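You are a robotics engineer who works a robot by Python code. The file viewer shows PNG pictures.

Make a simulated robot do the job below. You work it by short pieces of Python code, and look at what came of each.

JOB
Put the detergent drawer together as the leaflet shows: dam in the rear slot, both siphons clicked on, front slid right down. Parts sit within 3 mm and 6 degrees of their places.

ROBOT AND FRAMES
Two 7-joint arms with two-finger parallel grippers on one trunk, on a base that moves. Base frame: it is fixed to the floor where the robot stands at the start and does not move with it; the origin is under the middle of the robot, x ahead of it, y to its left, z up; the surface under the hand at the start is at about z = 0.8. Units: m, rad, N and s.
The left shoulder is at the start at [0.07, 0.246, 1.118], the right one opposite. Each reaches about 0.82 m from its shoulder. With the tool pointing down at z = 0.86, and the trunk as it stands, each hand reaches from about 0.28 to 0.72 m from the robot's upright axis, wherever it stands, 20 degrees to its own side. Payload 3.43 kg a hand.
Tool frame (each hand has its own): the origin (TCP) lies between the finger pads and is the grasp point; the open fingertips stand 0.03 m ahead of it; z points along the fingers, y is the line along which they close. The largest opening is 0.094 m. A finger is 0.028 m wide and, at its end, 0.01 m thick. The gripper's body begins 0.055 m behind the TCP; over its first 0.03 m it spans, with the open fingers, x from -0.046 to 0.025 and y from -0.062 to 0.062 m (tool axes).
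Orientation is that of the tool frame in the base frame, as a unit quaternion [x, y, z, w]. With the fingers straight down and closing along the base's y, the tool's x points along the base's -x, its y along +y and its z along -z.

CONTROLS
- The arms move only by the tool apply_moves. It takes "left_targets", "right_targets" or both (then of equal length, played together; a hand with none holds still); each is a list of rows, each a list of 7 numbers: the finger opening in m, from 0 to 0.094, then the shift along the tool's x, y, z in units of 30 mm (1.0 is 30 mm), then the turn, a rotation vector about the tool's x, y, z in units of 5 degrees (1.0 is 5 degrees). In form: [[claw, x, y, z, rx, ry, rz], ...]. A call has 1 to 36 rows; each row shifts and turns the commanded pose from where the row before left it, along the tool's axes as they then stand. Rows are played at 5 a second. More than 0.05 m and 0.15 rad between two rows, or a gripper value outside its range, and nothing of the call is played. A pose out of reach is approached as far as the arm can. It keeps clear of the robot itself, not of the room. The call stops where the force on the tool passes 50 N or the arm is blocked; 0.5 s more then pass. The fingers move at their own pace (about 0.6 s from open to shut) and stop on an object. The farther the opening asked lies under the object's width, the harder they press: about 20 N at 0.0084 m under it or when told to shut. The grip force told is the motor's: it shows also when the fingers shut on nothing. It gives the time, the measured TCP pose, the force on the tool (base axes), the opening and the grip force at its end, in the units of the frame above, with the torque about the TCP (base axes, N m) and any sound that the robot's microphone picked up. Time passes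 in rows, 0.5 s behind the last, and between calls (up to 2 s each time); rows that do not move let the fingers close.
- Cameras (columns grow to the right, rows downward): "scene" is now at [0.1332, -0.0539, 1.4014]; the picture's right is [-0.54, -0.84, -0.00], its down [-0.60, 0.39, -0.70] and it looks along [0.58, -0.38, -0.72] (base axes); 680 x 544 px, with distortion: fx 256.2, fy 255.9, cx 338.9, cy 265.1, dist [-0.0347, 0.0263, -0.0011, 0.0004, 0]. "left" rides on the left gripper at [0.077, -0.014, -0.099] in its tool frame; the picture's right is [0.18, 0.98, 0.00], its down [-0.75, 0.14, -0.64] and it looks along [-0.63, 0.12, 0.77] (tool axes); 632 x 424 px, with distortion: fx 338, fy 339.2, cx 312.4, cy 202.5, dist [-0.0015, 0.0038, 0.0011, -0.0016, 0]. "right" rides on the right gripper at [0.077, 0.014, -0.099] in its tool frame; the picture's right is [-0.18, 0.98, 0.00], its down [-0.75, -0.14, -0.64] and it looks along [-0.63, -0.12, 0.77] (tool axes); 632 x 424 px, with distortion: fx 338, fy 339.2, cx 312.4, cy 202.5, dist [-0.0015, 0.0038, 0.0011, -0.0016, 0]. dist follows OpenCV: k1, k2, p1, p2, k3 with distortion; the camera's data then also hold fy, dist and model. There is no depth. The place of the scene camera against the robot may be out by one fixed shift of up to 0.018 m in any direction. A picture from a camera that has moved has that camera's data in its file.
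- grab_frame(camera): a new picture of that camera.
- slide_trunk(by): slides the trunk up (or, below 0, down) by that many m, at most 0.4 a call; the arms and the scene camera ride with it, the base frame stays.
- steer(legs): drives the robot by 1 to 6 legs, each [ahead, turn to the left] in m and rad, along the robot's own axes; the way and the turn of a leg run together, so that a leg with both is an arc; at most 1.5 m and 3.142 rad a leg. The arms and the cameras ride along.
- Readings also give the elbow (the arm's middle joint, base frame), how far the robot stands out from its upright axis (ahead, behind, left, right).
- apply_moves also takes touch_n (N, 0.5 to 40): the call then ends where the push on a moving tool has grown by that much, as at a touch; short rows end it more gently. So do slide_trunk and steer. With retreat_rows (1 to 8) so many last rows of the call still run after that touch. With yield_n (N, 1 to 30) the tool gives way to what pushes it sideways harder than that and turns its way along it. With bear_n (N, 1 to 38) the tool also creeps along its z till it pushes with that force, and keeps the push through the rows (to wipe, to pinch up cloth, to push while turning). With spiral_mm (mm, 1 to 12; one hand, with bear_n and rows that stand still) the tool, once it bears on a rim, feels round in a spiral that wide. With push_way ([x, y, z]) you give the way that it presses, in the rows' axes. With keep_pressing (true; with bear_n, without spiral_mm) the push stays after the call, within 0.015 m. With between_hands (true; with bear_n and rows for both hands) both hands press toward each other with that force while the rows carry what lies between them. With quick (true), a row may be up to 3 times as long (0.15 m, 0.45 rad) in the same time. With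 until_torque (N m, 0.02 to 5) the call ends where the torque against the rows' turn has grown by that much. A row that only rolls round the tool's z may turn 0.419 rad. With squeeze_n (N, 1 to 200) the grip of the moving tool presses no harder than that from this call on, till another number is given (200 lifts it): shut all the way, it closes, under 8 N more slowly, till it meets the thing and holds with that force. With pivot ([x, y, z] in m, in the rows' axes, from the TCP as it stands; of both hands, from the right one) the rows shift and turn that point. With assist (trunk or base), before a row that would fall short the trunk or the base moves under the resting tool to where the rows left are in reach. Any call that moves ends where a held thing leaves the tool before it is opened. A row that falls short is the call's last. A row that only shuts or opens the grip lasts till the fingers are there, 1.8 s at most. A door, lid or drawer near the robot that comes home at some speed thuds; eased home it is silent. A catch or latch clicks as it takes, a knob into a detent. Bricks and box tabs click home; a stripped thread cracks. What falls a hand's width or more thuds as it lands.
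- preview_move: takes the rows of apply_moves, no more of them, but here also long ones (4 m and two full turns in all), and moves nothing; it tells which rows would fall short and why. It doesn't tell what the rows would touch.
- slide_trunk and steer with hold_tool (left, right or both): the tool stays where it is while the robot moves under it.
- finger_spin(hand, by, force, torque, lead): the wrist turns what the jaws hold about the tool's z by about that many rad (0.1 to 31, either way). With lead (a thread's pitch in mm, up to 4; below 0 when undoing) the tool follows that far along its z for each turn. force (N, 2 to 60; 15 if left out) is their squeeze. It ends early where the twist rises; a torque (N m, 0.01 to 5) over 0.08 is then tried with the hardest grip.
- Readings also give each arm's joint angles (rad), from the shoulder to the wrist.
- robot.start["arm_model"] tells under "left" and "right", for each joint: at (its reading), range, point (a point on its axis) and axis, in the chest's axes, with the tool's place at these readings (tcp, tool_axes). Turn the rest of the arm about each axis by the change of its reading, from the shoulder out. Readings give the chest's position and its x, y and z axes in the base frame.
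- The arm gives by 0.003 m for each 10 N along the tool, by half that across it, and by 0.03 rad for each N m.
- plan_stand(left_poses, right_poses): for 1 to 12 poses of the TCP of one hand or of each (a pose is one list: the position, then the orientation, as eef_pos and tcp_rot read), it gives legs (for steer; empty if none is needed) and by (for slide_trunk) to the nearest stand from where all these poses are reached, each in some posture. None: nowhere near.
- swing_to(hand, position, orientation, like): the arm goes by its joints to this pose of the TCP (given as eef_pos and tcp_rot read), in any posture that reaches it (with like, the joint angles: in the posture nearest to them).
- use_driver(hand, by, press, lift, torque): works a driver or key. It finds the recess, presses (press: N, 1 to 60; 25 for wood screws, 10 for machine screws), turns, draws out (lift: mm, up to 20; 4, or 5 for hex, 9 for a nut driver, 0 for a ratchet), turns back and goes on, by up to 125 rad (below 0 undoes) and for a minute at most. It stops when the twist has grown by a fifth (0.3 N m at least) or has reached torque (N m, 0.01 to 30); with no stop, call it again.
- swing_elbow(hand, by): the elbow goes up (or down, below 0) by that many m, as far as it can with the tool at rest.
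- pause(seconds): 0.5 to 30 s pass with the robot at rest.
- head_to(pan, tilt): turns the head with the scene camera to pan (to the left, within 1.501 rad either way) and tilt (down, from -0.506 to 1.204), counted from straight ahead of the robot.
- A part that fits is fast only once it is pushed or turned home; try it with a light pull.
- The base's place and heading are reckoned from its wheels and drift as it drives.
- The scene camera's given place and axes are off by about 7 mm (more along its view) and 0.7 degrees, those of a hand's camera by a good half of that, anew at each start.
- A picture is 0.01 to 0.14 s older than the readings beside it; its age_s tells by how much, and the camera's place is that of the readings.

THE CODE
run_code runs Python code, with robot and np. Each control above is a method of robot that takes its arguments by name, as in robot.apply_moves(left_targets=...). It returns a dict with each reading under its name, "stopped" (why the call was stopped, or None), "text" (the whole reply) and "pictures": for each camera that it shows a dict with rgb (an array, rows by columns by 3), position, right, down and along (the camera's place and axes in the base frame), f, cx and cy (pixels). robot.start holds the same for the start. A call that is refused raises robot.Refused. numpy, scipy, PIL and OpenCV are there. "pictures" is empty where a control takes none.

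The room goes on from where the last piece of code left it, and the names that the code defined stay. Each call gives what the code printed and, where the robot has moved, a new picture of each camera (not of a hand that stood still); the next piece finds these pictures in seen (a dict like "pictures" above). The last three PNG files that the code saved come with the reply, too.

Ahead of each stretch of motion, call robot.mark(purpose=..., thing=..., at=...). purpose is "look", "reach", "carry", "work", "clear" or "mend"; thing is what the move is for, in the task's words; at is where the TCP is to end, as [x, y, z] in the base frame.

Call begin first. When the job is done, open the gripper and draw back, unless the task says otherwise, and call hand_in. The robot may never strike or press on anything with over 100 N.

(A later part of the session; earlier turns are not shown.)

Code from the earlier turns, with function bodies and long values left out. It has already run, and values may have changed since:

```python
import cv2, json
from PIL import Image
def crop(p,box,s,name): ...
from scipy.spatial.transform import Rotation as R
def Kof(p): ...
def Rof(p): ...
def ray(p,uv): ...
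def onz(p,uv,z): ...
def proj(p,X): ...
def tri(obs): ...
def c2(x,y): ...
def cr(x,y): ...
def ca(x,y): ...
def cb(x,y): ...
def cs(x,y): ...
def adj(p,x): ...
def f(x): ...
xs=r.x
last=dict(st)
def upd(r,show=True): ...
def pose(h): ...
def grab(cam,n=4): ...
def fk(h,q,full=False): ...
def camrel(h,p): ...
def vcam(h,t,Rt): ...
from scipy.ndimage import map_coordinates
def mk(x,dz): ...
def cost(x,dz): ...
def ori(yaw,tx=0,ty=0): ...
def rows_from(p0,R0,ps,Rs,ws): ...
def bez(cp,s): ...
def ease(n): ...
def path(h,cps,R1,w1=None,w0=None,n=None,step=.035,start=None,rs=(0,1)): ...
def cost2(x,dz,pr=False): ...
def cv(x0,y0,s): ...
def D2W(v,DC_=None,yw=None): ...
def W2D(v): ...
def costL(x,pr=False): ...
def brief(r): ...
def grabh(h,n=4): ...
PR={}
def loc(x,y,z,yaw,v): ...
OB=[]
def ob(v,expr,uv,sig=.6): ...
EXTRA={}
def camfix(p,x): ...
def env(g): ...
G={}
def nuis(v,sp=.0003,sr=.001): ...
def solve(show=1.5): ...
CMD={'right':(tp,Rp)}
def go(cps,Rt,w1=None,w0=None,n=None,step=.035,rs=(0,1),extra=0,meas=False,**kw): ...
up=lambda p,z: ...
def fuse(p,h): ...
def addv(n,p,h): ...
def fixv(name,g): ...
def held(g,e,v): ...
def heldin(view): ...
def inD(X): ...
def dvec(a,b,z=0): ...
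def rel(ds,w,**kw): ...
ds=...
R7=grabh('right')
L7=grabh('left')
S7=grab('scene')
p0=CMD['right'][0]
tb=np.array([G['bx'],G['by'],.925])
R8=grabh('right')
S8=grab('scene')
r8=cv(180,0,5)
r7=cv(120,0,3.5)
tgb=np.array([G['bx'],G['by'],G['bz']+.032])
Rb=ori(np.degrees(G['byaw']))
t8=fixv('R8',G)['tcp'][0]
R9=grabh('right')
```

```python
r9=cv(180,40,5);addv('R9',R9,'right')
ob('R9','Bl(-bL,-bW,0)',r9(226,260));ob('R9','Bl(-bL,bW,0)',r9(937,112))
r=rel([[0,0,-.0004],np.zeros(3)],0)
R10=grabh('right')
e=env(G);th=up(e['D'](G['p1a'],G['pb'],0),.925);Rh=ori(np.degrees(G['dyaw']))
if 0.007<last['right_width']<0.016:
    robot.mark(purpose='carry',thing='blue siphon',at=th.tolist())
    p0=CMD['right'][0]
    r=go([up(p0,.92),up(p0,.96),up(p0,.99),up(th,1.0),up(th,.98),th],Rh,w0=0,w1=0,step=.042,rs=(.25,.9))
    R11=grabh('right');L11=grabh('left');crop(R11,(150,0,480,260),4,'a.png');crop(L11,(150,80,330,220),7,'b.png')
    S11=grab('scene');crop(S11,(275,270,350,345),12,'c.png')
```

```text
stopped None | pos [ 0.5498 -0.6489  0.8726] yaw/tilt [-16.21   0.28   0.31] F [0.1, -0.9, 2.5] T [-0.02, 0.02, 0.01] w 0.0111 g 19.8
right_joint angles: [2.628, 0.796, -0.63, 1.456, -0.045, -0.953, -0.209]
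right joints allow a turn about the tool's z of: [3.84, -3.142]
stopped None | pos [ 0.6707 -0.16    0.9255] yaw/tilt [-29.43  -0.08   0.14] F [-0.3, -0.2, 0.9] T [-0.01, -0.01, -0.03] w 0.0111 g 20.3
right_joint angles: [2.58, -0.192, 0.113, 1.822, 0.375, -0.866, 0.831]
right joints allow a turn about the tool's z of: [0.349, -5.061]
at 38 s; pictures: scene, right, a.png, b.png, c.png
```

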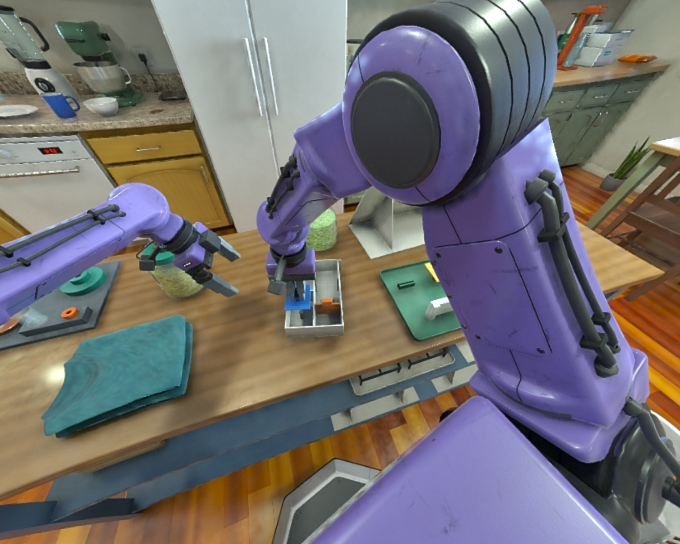

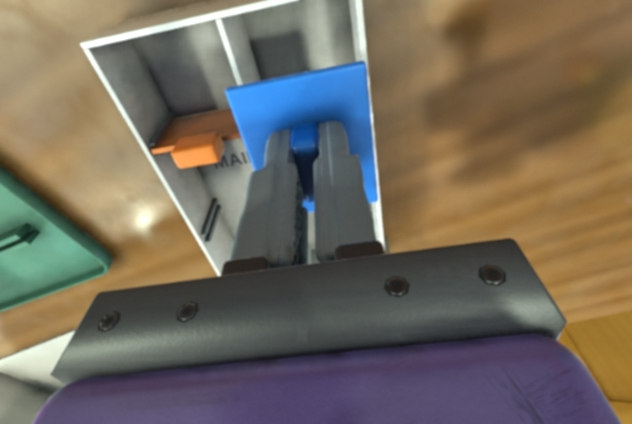

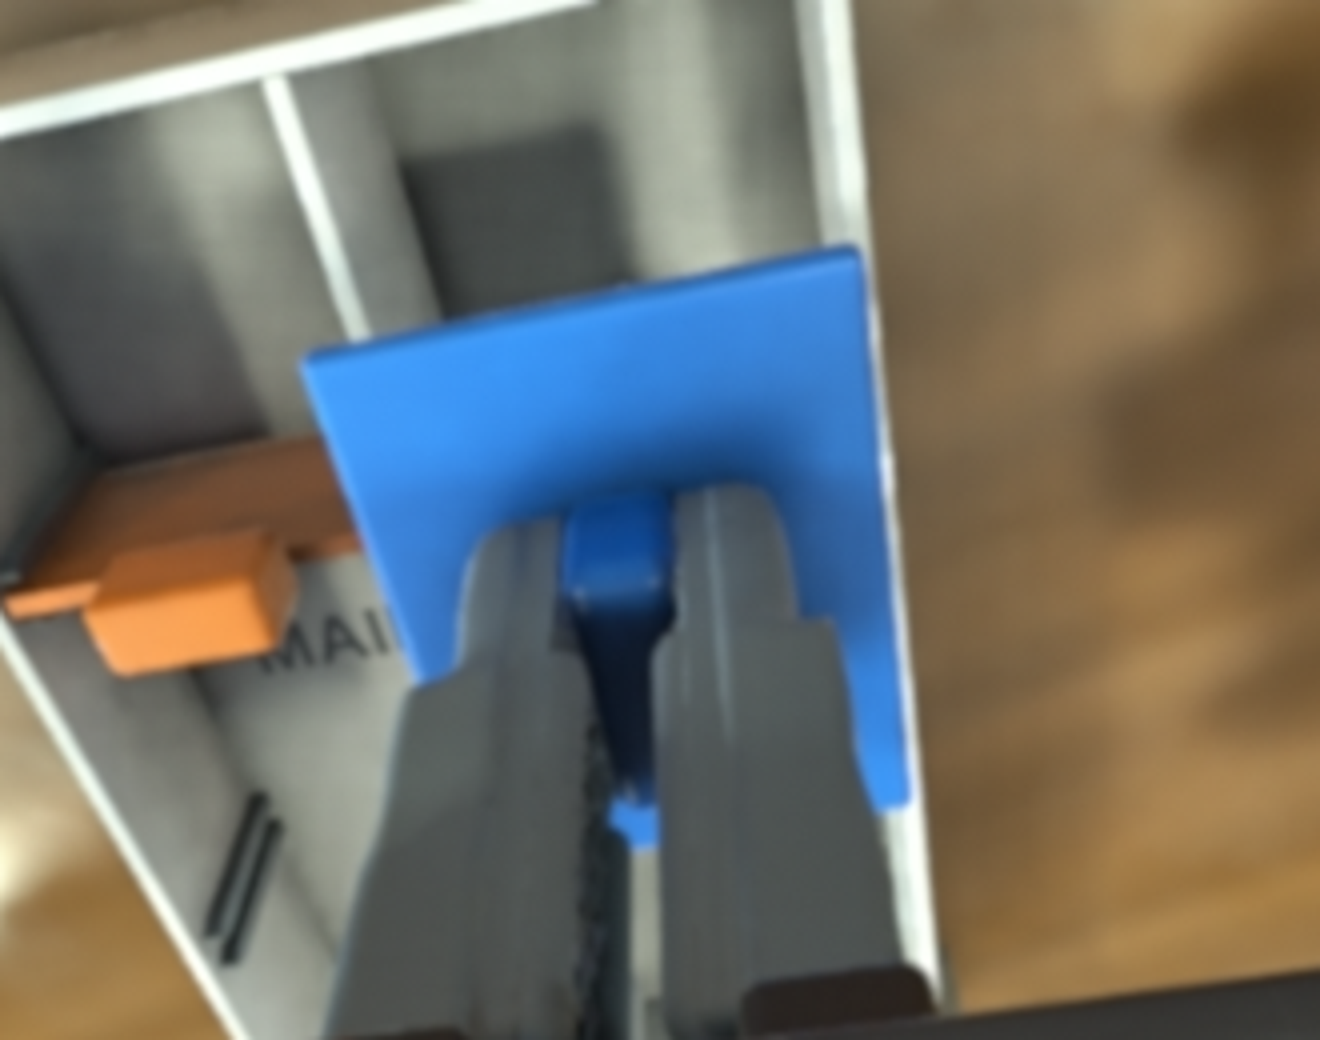

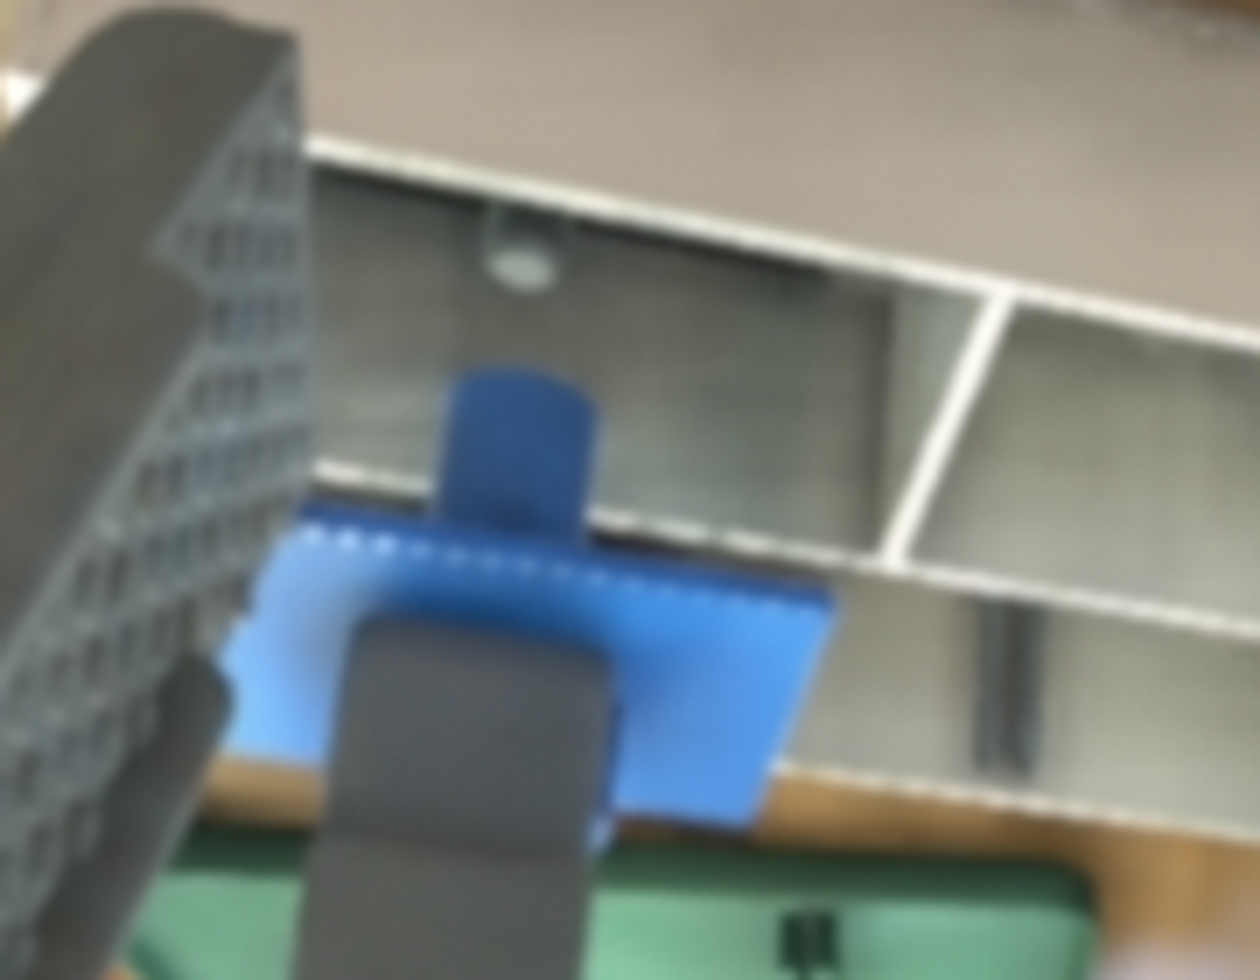

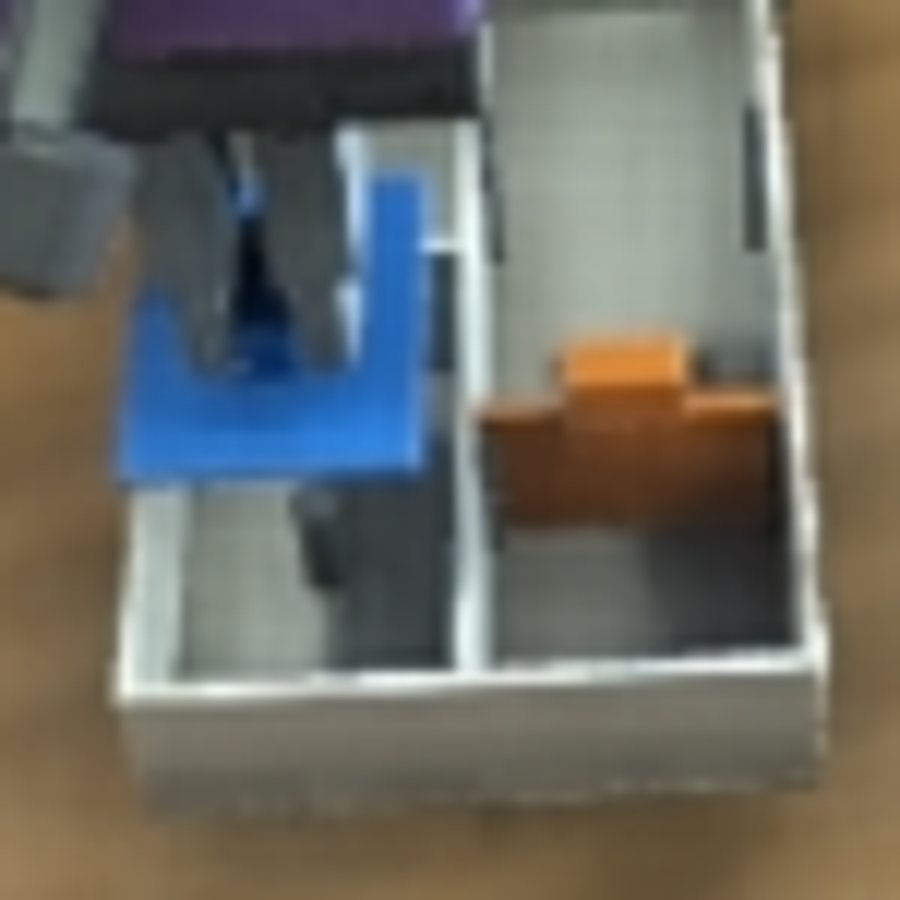

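```python
def freepart(name,a,b,z):
    PR.update({name+'a':(a,.005),name+'b':(b,.005),name+'z':(z,.005),name+'yaw':(0,.02),name+'rx':(0,.008),name+'ry':(0,.008)})
    def fn(g,e,v): return e['D'](*(R.from_rotvec([g[name+'rx'],g[name+'ry'],g[name+'yaw']]).apply(v)+[g[name+'a'],g[name+'b'],g[name+'z']]))
    EXTRA[name]=fn
freepart('Q',G['p1a'],G['pb'],.093); PR['tuL']=(.035,.003)
a11=cv(150,0,4);l11=cv(150,80,7);s11=cv(275,270,12)
addv('R11',R11,'right');addv('L11',L11,'left');addv('S11',adj(S11,xs),'scene')
def ridge(p,a,b,hw=5,n=14):
    g=p['rgb'].astype(float).mean(2); a=np.array(a,float);b=np.array(b,float);d=(b-a)/np.linalg.norm(b-a);nn=np.array([-d[1],d[0]]);out=[]
    s=np.arange(-hw,hw+.01,.1)
    for t in np.linspace(0,1,n):
        c=a+(b-a)*t; pr=np.mean([map_coordinates(g,(c+k*d+s[:,None]*nn).T[::-1],order=1) for k in(-1,0,1)],0)
        gr=np.gradient(cv2.GaussianBlur(pr.reshape(-1,1),(1,0),sigmaX=.1,sigmaY=5).ravel()); i=pr.argmax()
        if 3<i<len(s)-4: out.append(c+nn*(s[gr[:i].argmax()]+s[i+gr[i:].argmin()])/2)
    out=np.array(out); vx,vy,x0,y0=cv2.fitLine(out.astype(np.float32),cv2.DIST_HUBER,0,.01,.01).ravel()
    return np.cross([x0,y0,1],[x0+vx*50,y0+vy*50,1])
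def X2(l,m): x=np.cross(l,m); return x[:2]/x[2]
rear=ridge(R11,(95,43),(270,3));mid=ridge(R11,(221,28),(238,80));rgt=ridge(R11,(92,60),(215,268))
print(X2(rear,mid),X2(rear,rgt))
ob('R11','D(-Lh+t/2,bm,H)',X2(rear,mid),.3);ob('R11','D(-Lh+t/2,-Wh+t/2,H)',X2(rear,rgt),.3);ob('R11','D(s2,-Wh+t+.002,sh)',a11(219,951),.8)
ob('R11','Q(-bL,-bW,0)',a11(301,368),.5);ob('R11','Q(-bL,bW,0)',a11(863,254),.5);ob('R11','Q(bL,bW,0)',a11(911,806),.5)
ob('L11','D(am,bm,H)',l11(893,565),.4);ob('L11','D(am,Wh-t/2,H)',l11(1005,289),.4);ob('L11','D(p1a,pb,ph)',l11(524,268));ob('L11','D(s2,-Wh+t+.002,sh)',l11(1007,772),1);ob('L11','D(-Lh,Wh,H)',l11(2,70),1)
ob('L11','Q(bL,bW,0)',l11(838,606));ob('L11','Q(bL,-bW,0)',l11(752,830));ob('L11','Q(0,0,-tuL)',l11(523,405),.6)
ob('S11','Q(-bL,bW,0)',s11(116,478),.4);ob('S11','Q(-bL,-bW,0)',s11(423,468),.4);ob('S11','Q(bL,-bW,0)',s11(424,173),.4)
ob('S11','D(-Lh+t/2,bm,H)',s11(467,677),.4);ob('S11','D(-Lh+t/2,Wh-t/2,H)',s11(127,691),.4);ob('S11','D(-Lh+t/2,-Wh+t/2,H)',s11(815,658),.4)
solve()
e=env(G);print('tube',inD(e['Q'](0,0,-G['tuL'])),'post',G['p1a'],G['pb'],G['ph']); print('tcp',inD(fixv('R11',G)['tcp'][0]))
```

```text
[216.3289  15.0217] [83.4888 45.4566]
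right0 0.8±0.3; right1 0.2±0.8; right2 -6.5±0.9; right3 0.7±2.0; right4 1.6±1.6; right5 7.6±1.5; left0 0.3±0.5; left1 4.6±0.8; left2 6.4±1.0; left3 -1.8±2.4; left4 3.1±2.2; left5 -0.2±1.9; odo0 1.2±1.2; odo1 0.6±1.5; odo2 -2.9±2.1; xf 13.7±0.6; zf 29.8±0.9; wf 1.0±0.3; dx 700.7±0.4; dy -217.6±0.5; dyaw -29.05°±0.10; z0 800.8±1.2; H 48.4±0.6; Lh 111.1±0.3; Wh 69.4±0.2; t 2.6±0.2; Fh 75.0±0.3; bm 1.6±0.2; am -1.6±0.2; p1a -56.5±0.3; p2a 53.4±0.5; pb 34.9±0.3; ph 33.8±0.7; s1 -46.3±0.4; s2 32.4±0.3; sh 45.8±0.7; mx 601.6±0.4; my -463.6±0.4; myaw -16.03°±0.26; mz 807.7±1.5; mH 42.2±0.8; mW 32.9±0.2; mT 58.4±0.9; mtw 12.4±0.1; mtt 5.8±0.1; mlean 49.2±5.1; yx 574.6±0.4; yy -560.3±0.4; yyaw -15.80°±0.22; yz 841.0±1.2; yL 35.9±0.2; yW 29.3±0.2; yT 17.5±0.6; bx 549.8±0.5; by -646.5±0.5; byaw -15.89°±0.20; bz 842.0±1.3; bL 35.6±0.2; bW 28.8±0.1; scene0 -8.4±2.8; scene1 -4.2±3.7; scene2 -9.7±1.9; scene3 -3.4±5.3; scene4 6.4±4.0; scene5 3.8±2.4; fl 3.6±0.7; hx -0.4±0.4; hy -0.5±0.3; hz 67.4±1.3; hp 8.2±5.5; hr 4.7±6.8; Qa -53.7±0.3; Qb 36.0±0.3; Qz 93.5±0.8; Qyaw -0.29°±0.21; Qrx -10.0±8.0; Qry 2.1±6.0; tuL 38.2±0.8
rms 0.6406081459927568
R0 D(-Lh+t/2,bm,H) [ 1.6 -0. ]
R1 D(-Lh+t/2,bm,H) [ 1.7 -1.3]
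R4 M(0,mW,mH) [0.5 2.8]
R6 D(-Lh+t,bm+t/2,fl) [1.4 1. ]

tube [-0.0538  0.0356  0.0553] post -0.05651793965468122 0.03493600699829678 0.033846934528850646
tcp [-0.0544  0.0361  0.1248]
at 38 s; pictures: none, as the robot has not moved
```

```python
def resid(vn):
    e=env(G);q=fixv(vn,G)
    for o in OB:
        if o[0]==vn and 'TL' not in o[1]: print(vn,o[1],(proj(q,eval(o[2],e))[0]-o[3]).round(2))
resid('L11');resid('R11');resid('S11')
def overlay(vn,box,s,name,polys):
    q=fixv(vn,G); im=np.array(Image.fromarray(q['rgb']).crop(box).resize((int((box[2]-box[0])*s),int((box[3]-box[1])*s)),Image.BICUBIC))
    for pl in polys:
        uv=(proj(q,pl)+.5-box[:2])*s-.5
        cv2.polylines(im,[(uv*16).astype(np.int32)],False,(255,0,0),1,cv2.LINE_AA,4)
    Image.fromarray(im).save(name)
ang=np.linspace(0,2*np.pi,25)
def circ(fn,c,r): return [fn(c[0]+r*np.cos(t),c[1]+r*np.sin(t),c[2]) for t in ang]
overlay('L11',(190,90,280,170),14,'a.png',[circ(e['Q'],(0,0,-G['tuL']),.009),circ(e['Q'],(0,0,-.02),.009),circ(e['D'],(G['p1a'],G['pb'],G['ph']),.005)])
```

```text
L11 D(am,bm,H) [-0.59  0.09]
L11 D(am,Wh-t/2,H) [-0.11  0.01]
L11 D(p1a,pb,ph) [ 0.25 -0.49]
L11 D(s2,-Wh+t+.002,sh) [-0.44  0.69]
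L11 D(-Lh,Wh,H) [0.38 0.69]
L11 Q(bL,bW,0) [-0.1   0.26]
L11 Q(bL,-bW,0) [ 0.09 -1.28]
L11 Q(0,0,-tuL) [0.69 0.21]
R11 D(-Lh+t/2,bm,H) [-0.2   0.11]
R11 D(-Lh+t/2,-Wh+t/2,H) [ 0.23 -0.01]
R11 D(s2,-Wh+t+.002,sh) [-0.25 -0.15]
R11 Q(-bL,-bW,0) [-0.43 -0.35]
R11 Q(-bL,bW,0) [0.03 0.1 ]
R11 Q(bL,bW,0) [0.36 0.13]
S11 Q(-bL,bW,0) [ 0.09 -0.04]
S11 Q(-bL,-bW,0) [-0.33 -0.46]
S11 Q(bL,-bW,0) [0.18 0.19]
S11 D(-Lh+t/2,bm,H) [-0.13 -0.02]
S11 D(-Lh+t/2,Wh-t/2,H) [0.06 0.25]
S11 D(-Lh+t/2,-Wh+t/2,H) [0.15 0.02]
at 38 s; pictures: a.png
```

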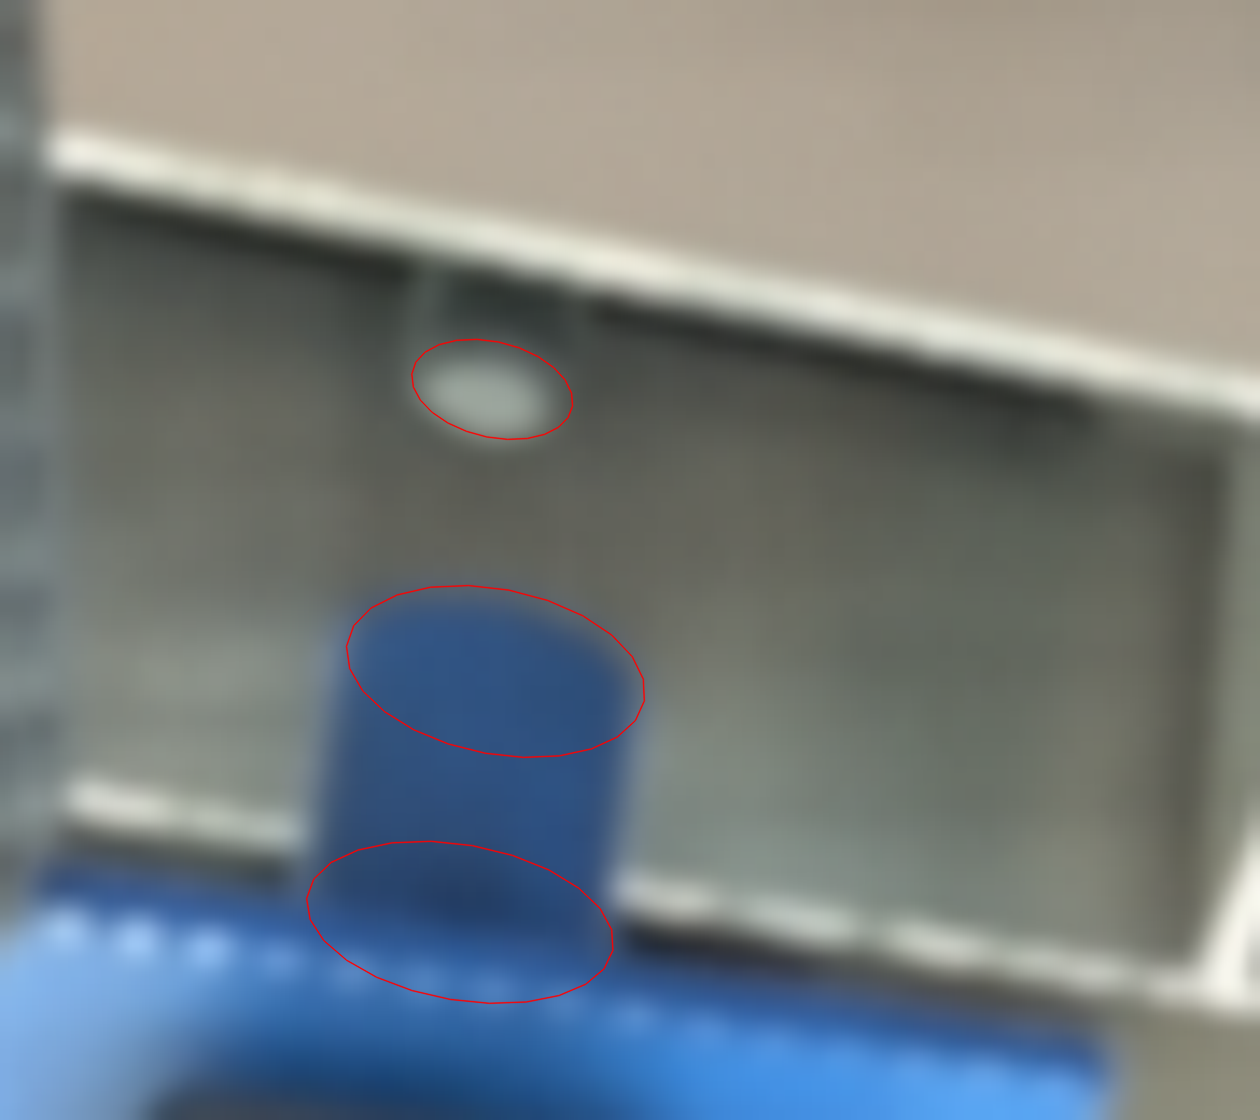

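```python
ds=[dvec(-.0012,-.0004,-.004),dvec(-.0011,-.0003,-.005),dvec(0,0,-.005),dvec(0,0,-.004),dvec(0,0,-.002)]+[dvec(0,0,-.0013)]*6+[dvec(0,0,-.003)]*6+[dvec(0,0,-.0013)]*7
robot.mark(purpose='carry',thing='blue siphon',at=[.668,-.160,.873])
r=rel(ds,0,touch_n=5)
R12=grabh('right');L12=grabh('left');crop(L12,(150,60,330,200),7,'b.png')
```

```text
stopped stopped in row 24 (right hand): the force on the tool changed by as much as was asked; the commanded pose now lies on the row's line, as far along as the tool got | pos [ 0.6684 -0.1596  0.8729] yaw/tilt [-29.29   0.06   0.22] F [-0.5, -0.3, 0.6] T [0.05, 0.03, 0.02] w 0.011 g 19.9
right_joint angles: [2.452, -0.206, 0.105, 1.817, 0.347, -0.724, 0.782]
right joints allow a turn about the tool's z of: [0.349, -4.887]
heard: snap
stopped in row 24 (right hand): the force on the tool changed by as much as was asked; the commanded pose now lies on the row's line, as far along as the tool got
at 44 s; pictures: scene, right, b.png
```

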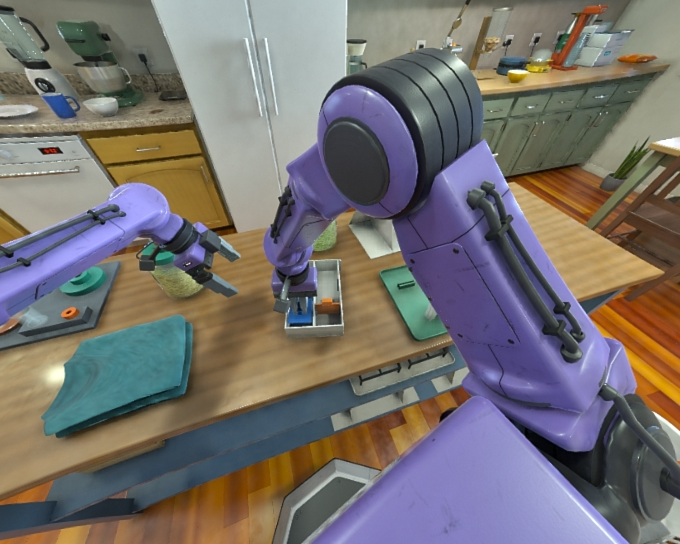

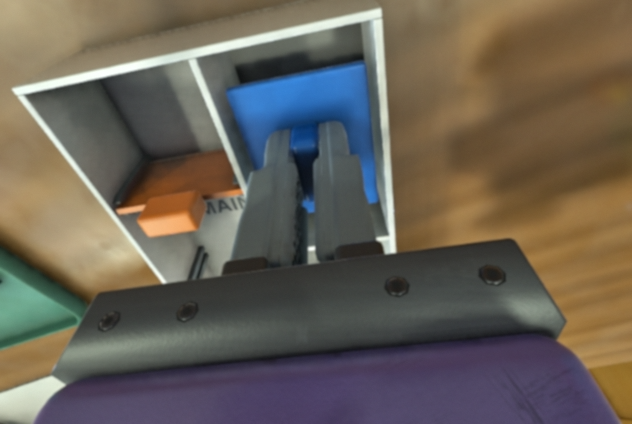

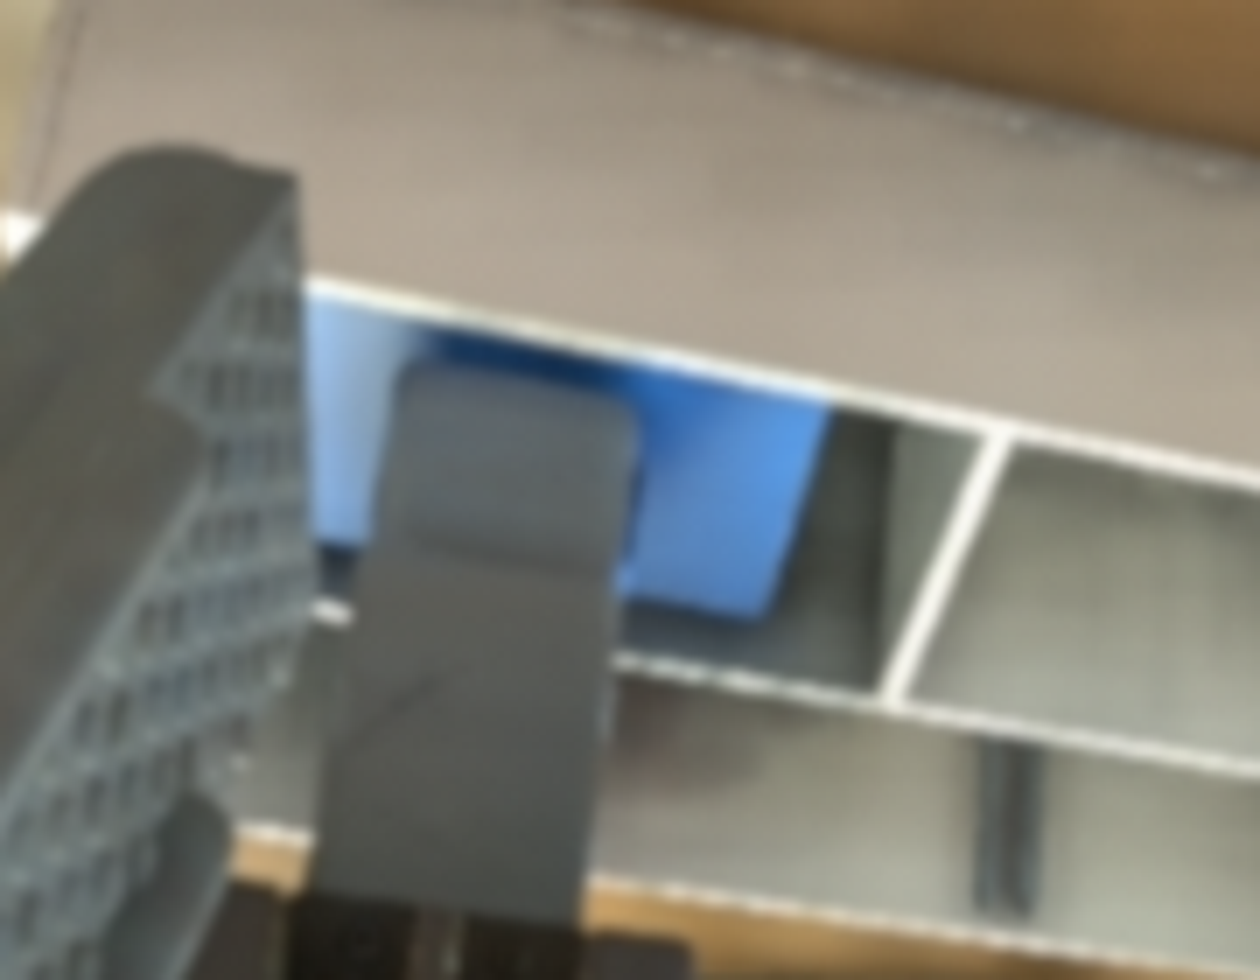

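```python
robot.mark(purpose='work',thing='blue siphon',at=(CMD['right'][0]+[0,0,.0025]).tolist())
r=rel([[0,0,.00125]]*2+[np.zeros(3)]*2,0,touch_n=4)
R13=grabh('right');L13=grabh('left')
for q in (R12,R13):
    rear=ridge(q,(30,88),(360,16),hw=7);mid=ridge(q,(197,72),(235,170),hw=6);rgt=ridge(q,(35,115),(150,262),hw=6);print(X2(rear,mid),X2(rear,rgt))
for q in (L12,L13):
    lw=ridge(q,(200,102),(400,143));cw=ridge(q,(290,128),(279,155));fw=ridge(q,(403,151),(358,195));print(X2(lw,cw),X2(lw,fw))
```

```text
stopped None | pos [ 0.6675 -0.1593  0.8739] yaw/tilt [-29.18   0.34   0.39] F [-0.1, -0.1, -3.8] T [0.15, 0.09, 0.0] w 0.011 g 20.0
right_mean force: [-0.08, -0.11, -2.79]
right_joint angles: [2.454, -0.202, 0.105, 1.815, 0.349, -0.731, 0.782]
right joints allow a turn about the tool's z of: [0.349, -4.887]
[189.3039  53.7593] [16.8972 91.1742]
[189.3386  53.896 ] [17.0238 91.2666]
[292.9601 120.652 ] [410.3579 144.8783]
[292.7605 121.3865] [410.2011 145.0997]
at 45 s; pictures: scene
```

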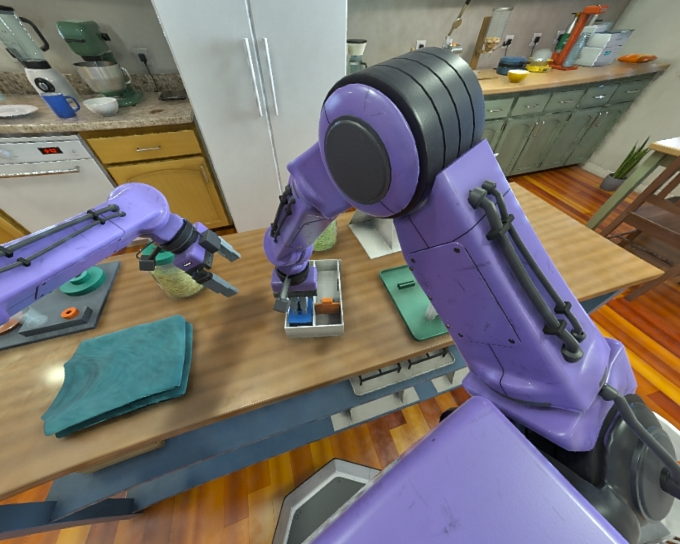

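```python
p0=CMD['right'][0]
robot.mark(purpose='clear',thing='blue siphon',at=up(p0,.91).tolist())
r=rel([[0,0,-.0025],np.zeros(3),[0,0,.004],[0,0,.012],[0,0,.02]],[0]+[.024]*4)
tgy=np.array([G['yx'],G['yy']-.0015,.8726]);Ry=ori(-15.9)
robot.mark(purpose='reach',thing='yellow siphon',at=tgy.tolist())
CMD['right']=((CMD['right'][0]+pose('right')[0])/2,CMD['right'][1])
rows,ps,Rs=path('right',[up(p0,.95),up(tgy,.96),up(tgy,.95),up(tgy,.91),tgy],Ry,w0=.024,w1=.03,step=.042,start=CMD['right'])
print(np.array(ps)[-12:]-tgy)
r=go([up(p0,.95),up(tgy,.96),up(tgy,.95),up(tgy,.91),tgy],Ry,w0=.028,w1=.03,step=.042,rs=(0,.7))
R14=grabh('right');crop(R14,(180,40,460,260),5,'a.png')
S14=grab('scene');crop(S14,(275,250,355,345),11,'c.png')
```

```text
stopped None | pos [ 0.6678 -0.1597  0.9082] yaw/tilt [-29.32  -0.03  -0.11] F [-0.2, 0.0, 0.0] T [0.04, 0.01, 0.02] w 0.0241 g 0.1
right_joint angles: [2.546, -0.197, 0.115, 1.836, 0.363, -0.806, 0.812]
right joints allow a turn about the tool's z of: [0.349, -5.061]
[[0.0126 0.0541 0.0675]
 [0.0086 0.0371 0.0635]
 [0.0056 0.024  0.0586]
 [0.0034 0.0145 0.0529]
 [0.0019 0.008  0.0465]
 [0.0009 0.0039 0.0393]
 [0.0004 0.0015 0.0316]
 [0.0001 0.0005 0.0234]
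 [0.     0.0001 0.0149]
 [0.     0.     0.007 ]
 [0.     0.     0.002 ]
 [0.     0.     0.    ]]
stopped None | pos [ 0.573  -0.5623  0.873 ] yaw/tilt [-15.98   0.26   0.2 ] F [0.4, -1.0, 0.5] T [-0.06, 0.0, 0.01] w 0.031 g 0.4
right_joint angles: [2.637, 0.634, -0.555, 1.705, -0.082, -0.805, -0.08]
right joints allow a turn about the tool's z of: [3.84, -3.316]
at 52 s; pictures: scene, right, a.png, c.png
```

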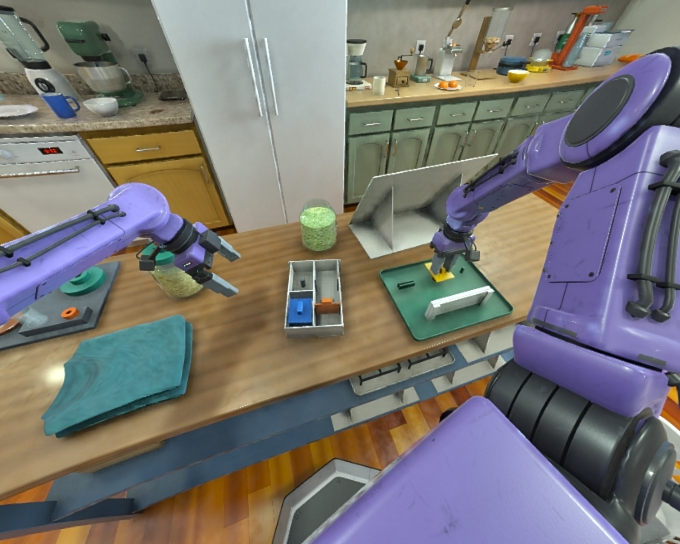

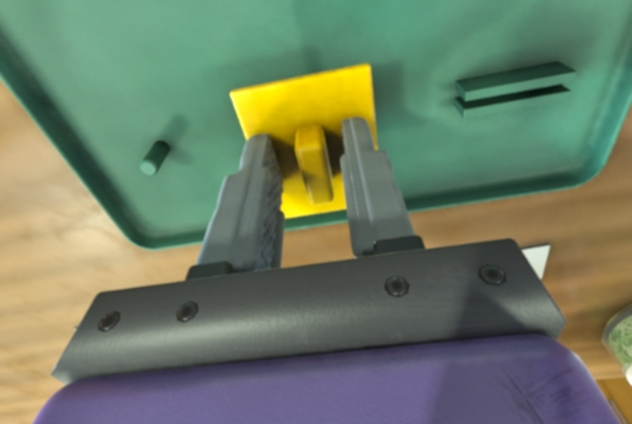

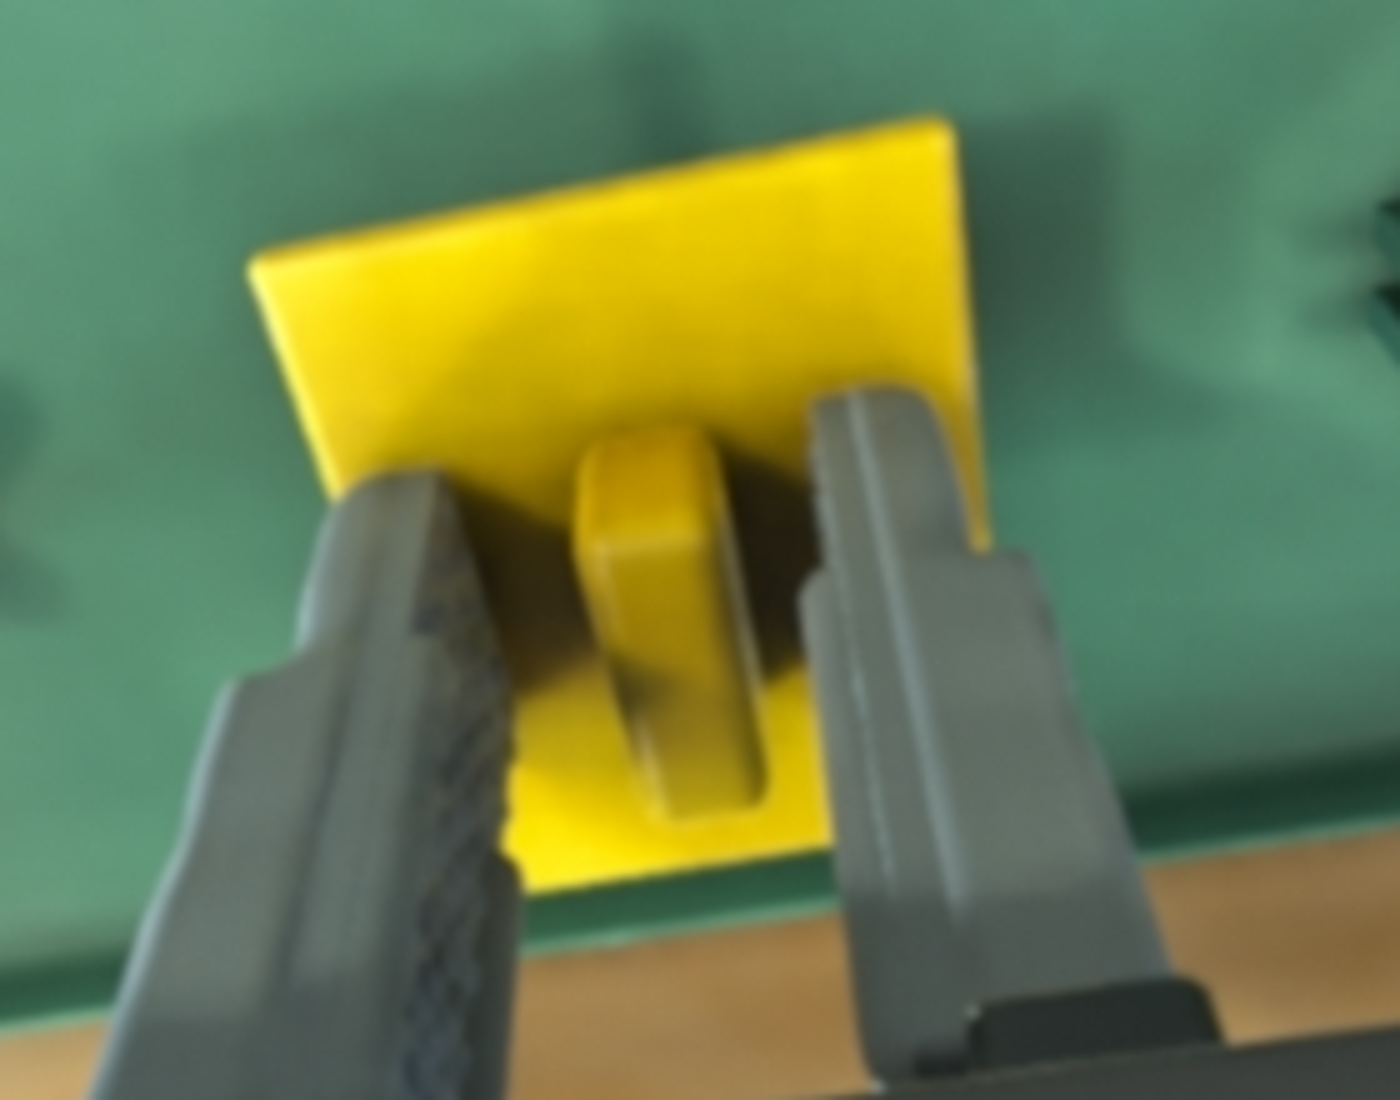

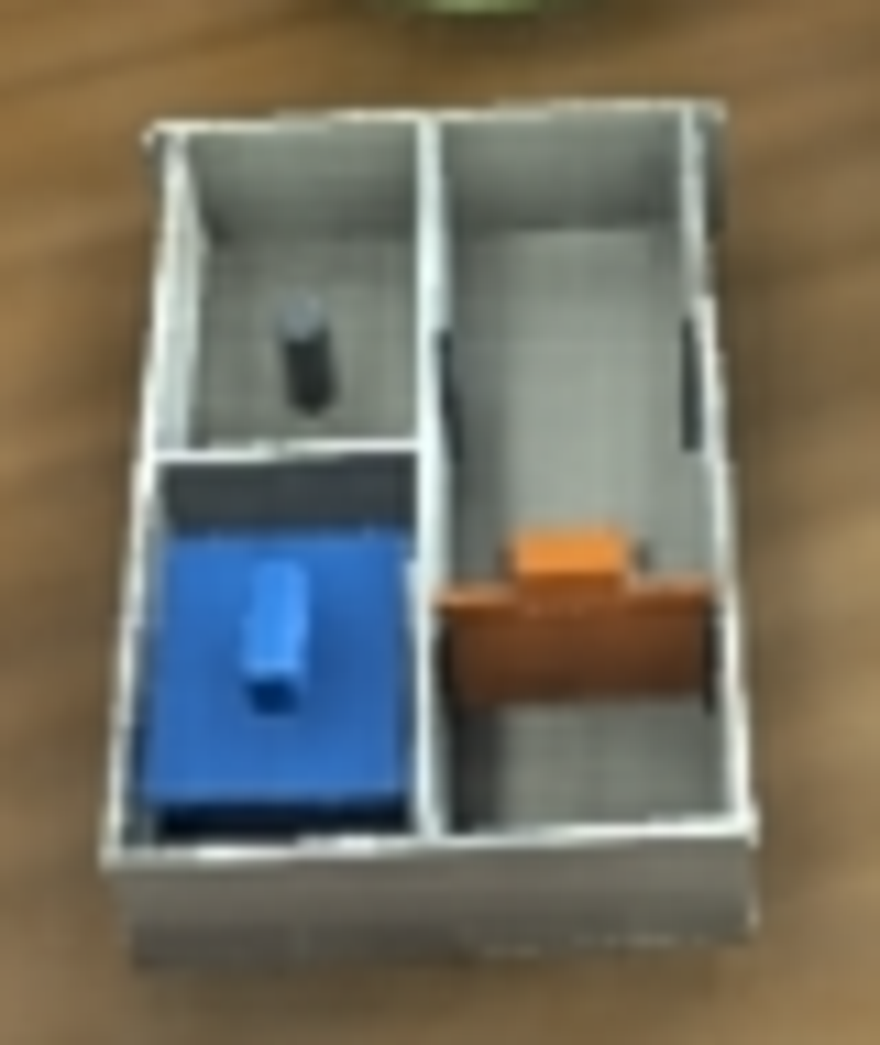

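```python
Rt=CMD['right'][1]
r=rel([Rt.apply([-.0013,.0015,0]),np.zeros(3)],[.02,0])
e=env(G);th=up(e['D'](G['p2a']-.001,G['pb'],0),.925);Rh=ori(np.degrees(G['dyaw']))
if 0.007<last['right_width']<0.016:
    robot.mark(purpose='carry',thing='yellow siphon',at=th.tolist())
    p0=CMD['right'][0]
    r=go([up(p0,.92),up(p0,.96),up(p0,.99),(.66,-.28,1.0),up(th,.98),th],Rh,w0=0,w1=0,step=.042,rs=(.25,.9))
    R15=grabh('right');L15=grabh('left');crop(R15,(60,0,410,260),4,'a.png');crop(L15,(260,90,440,230),7,'b.png')
    S15=grab('scene');crop(S15,(275,250,355,345),11,'c.png')
```

```text
stopped None | pos [ 0.5719 -0.56    0.8717] yaw/tilt [-15.98   0.26   0.2 ] F [0.0, -0.4, 2.4] T [-0.01, 0.09, 0.02] w 0.0112 g 20.3
right_joint angles: [2.635, 0.628, -0.552, 1.707, -0.08, -0.806, -0.077]
right joints allow a turn about the tool's z of: [3.84, -3.316]
stopped None | pos [ 0.7624 -0.2138  0.9239] yaw/tilt [-29.43  -0.08   0.14] F [-0.6, 0.4, -0.4] T [-0.02, 0.0, 0.01] w 0.0112 g 20.4
right_joint angles: [2.327, -0.103, -0.019, 1.407, 0.398, -1.08, 0.801]
right joints allow a turn about the tool's z of: [1.571, -4.712]
at 57 s; pictures: scene, right, a.png, b.png, c.png
```

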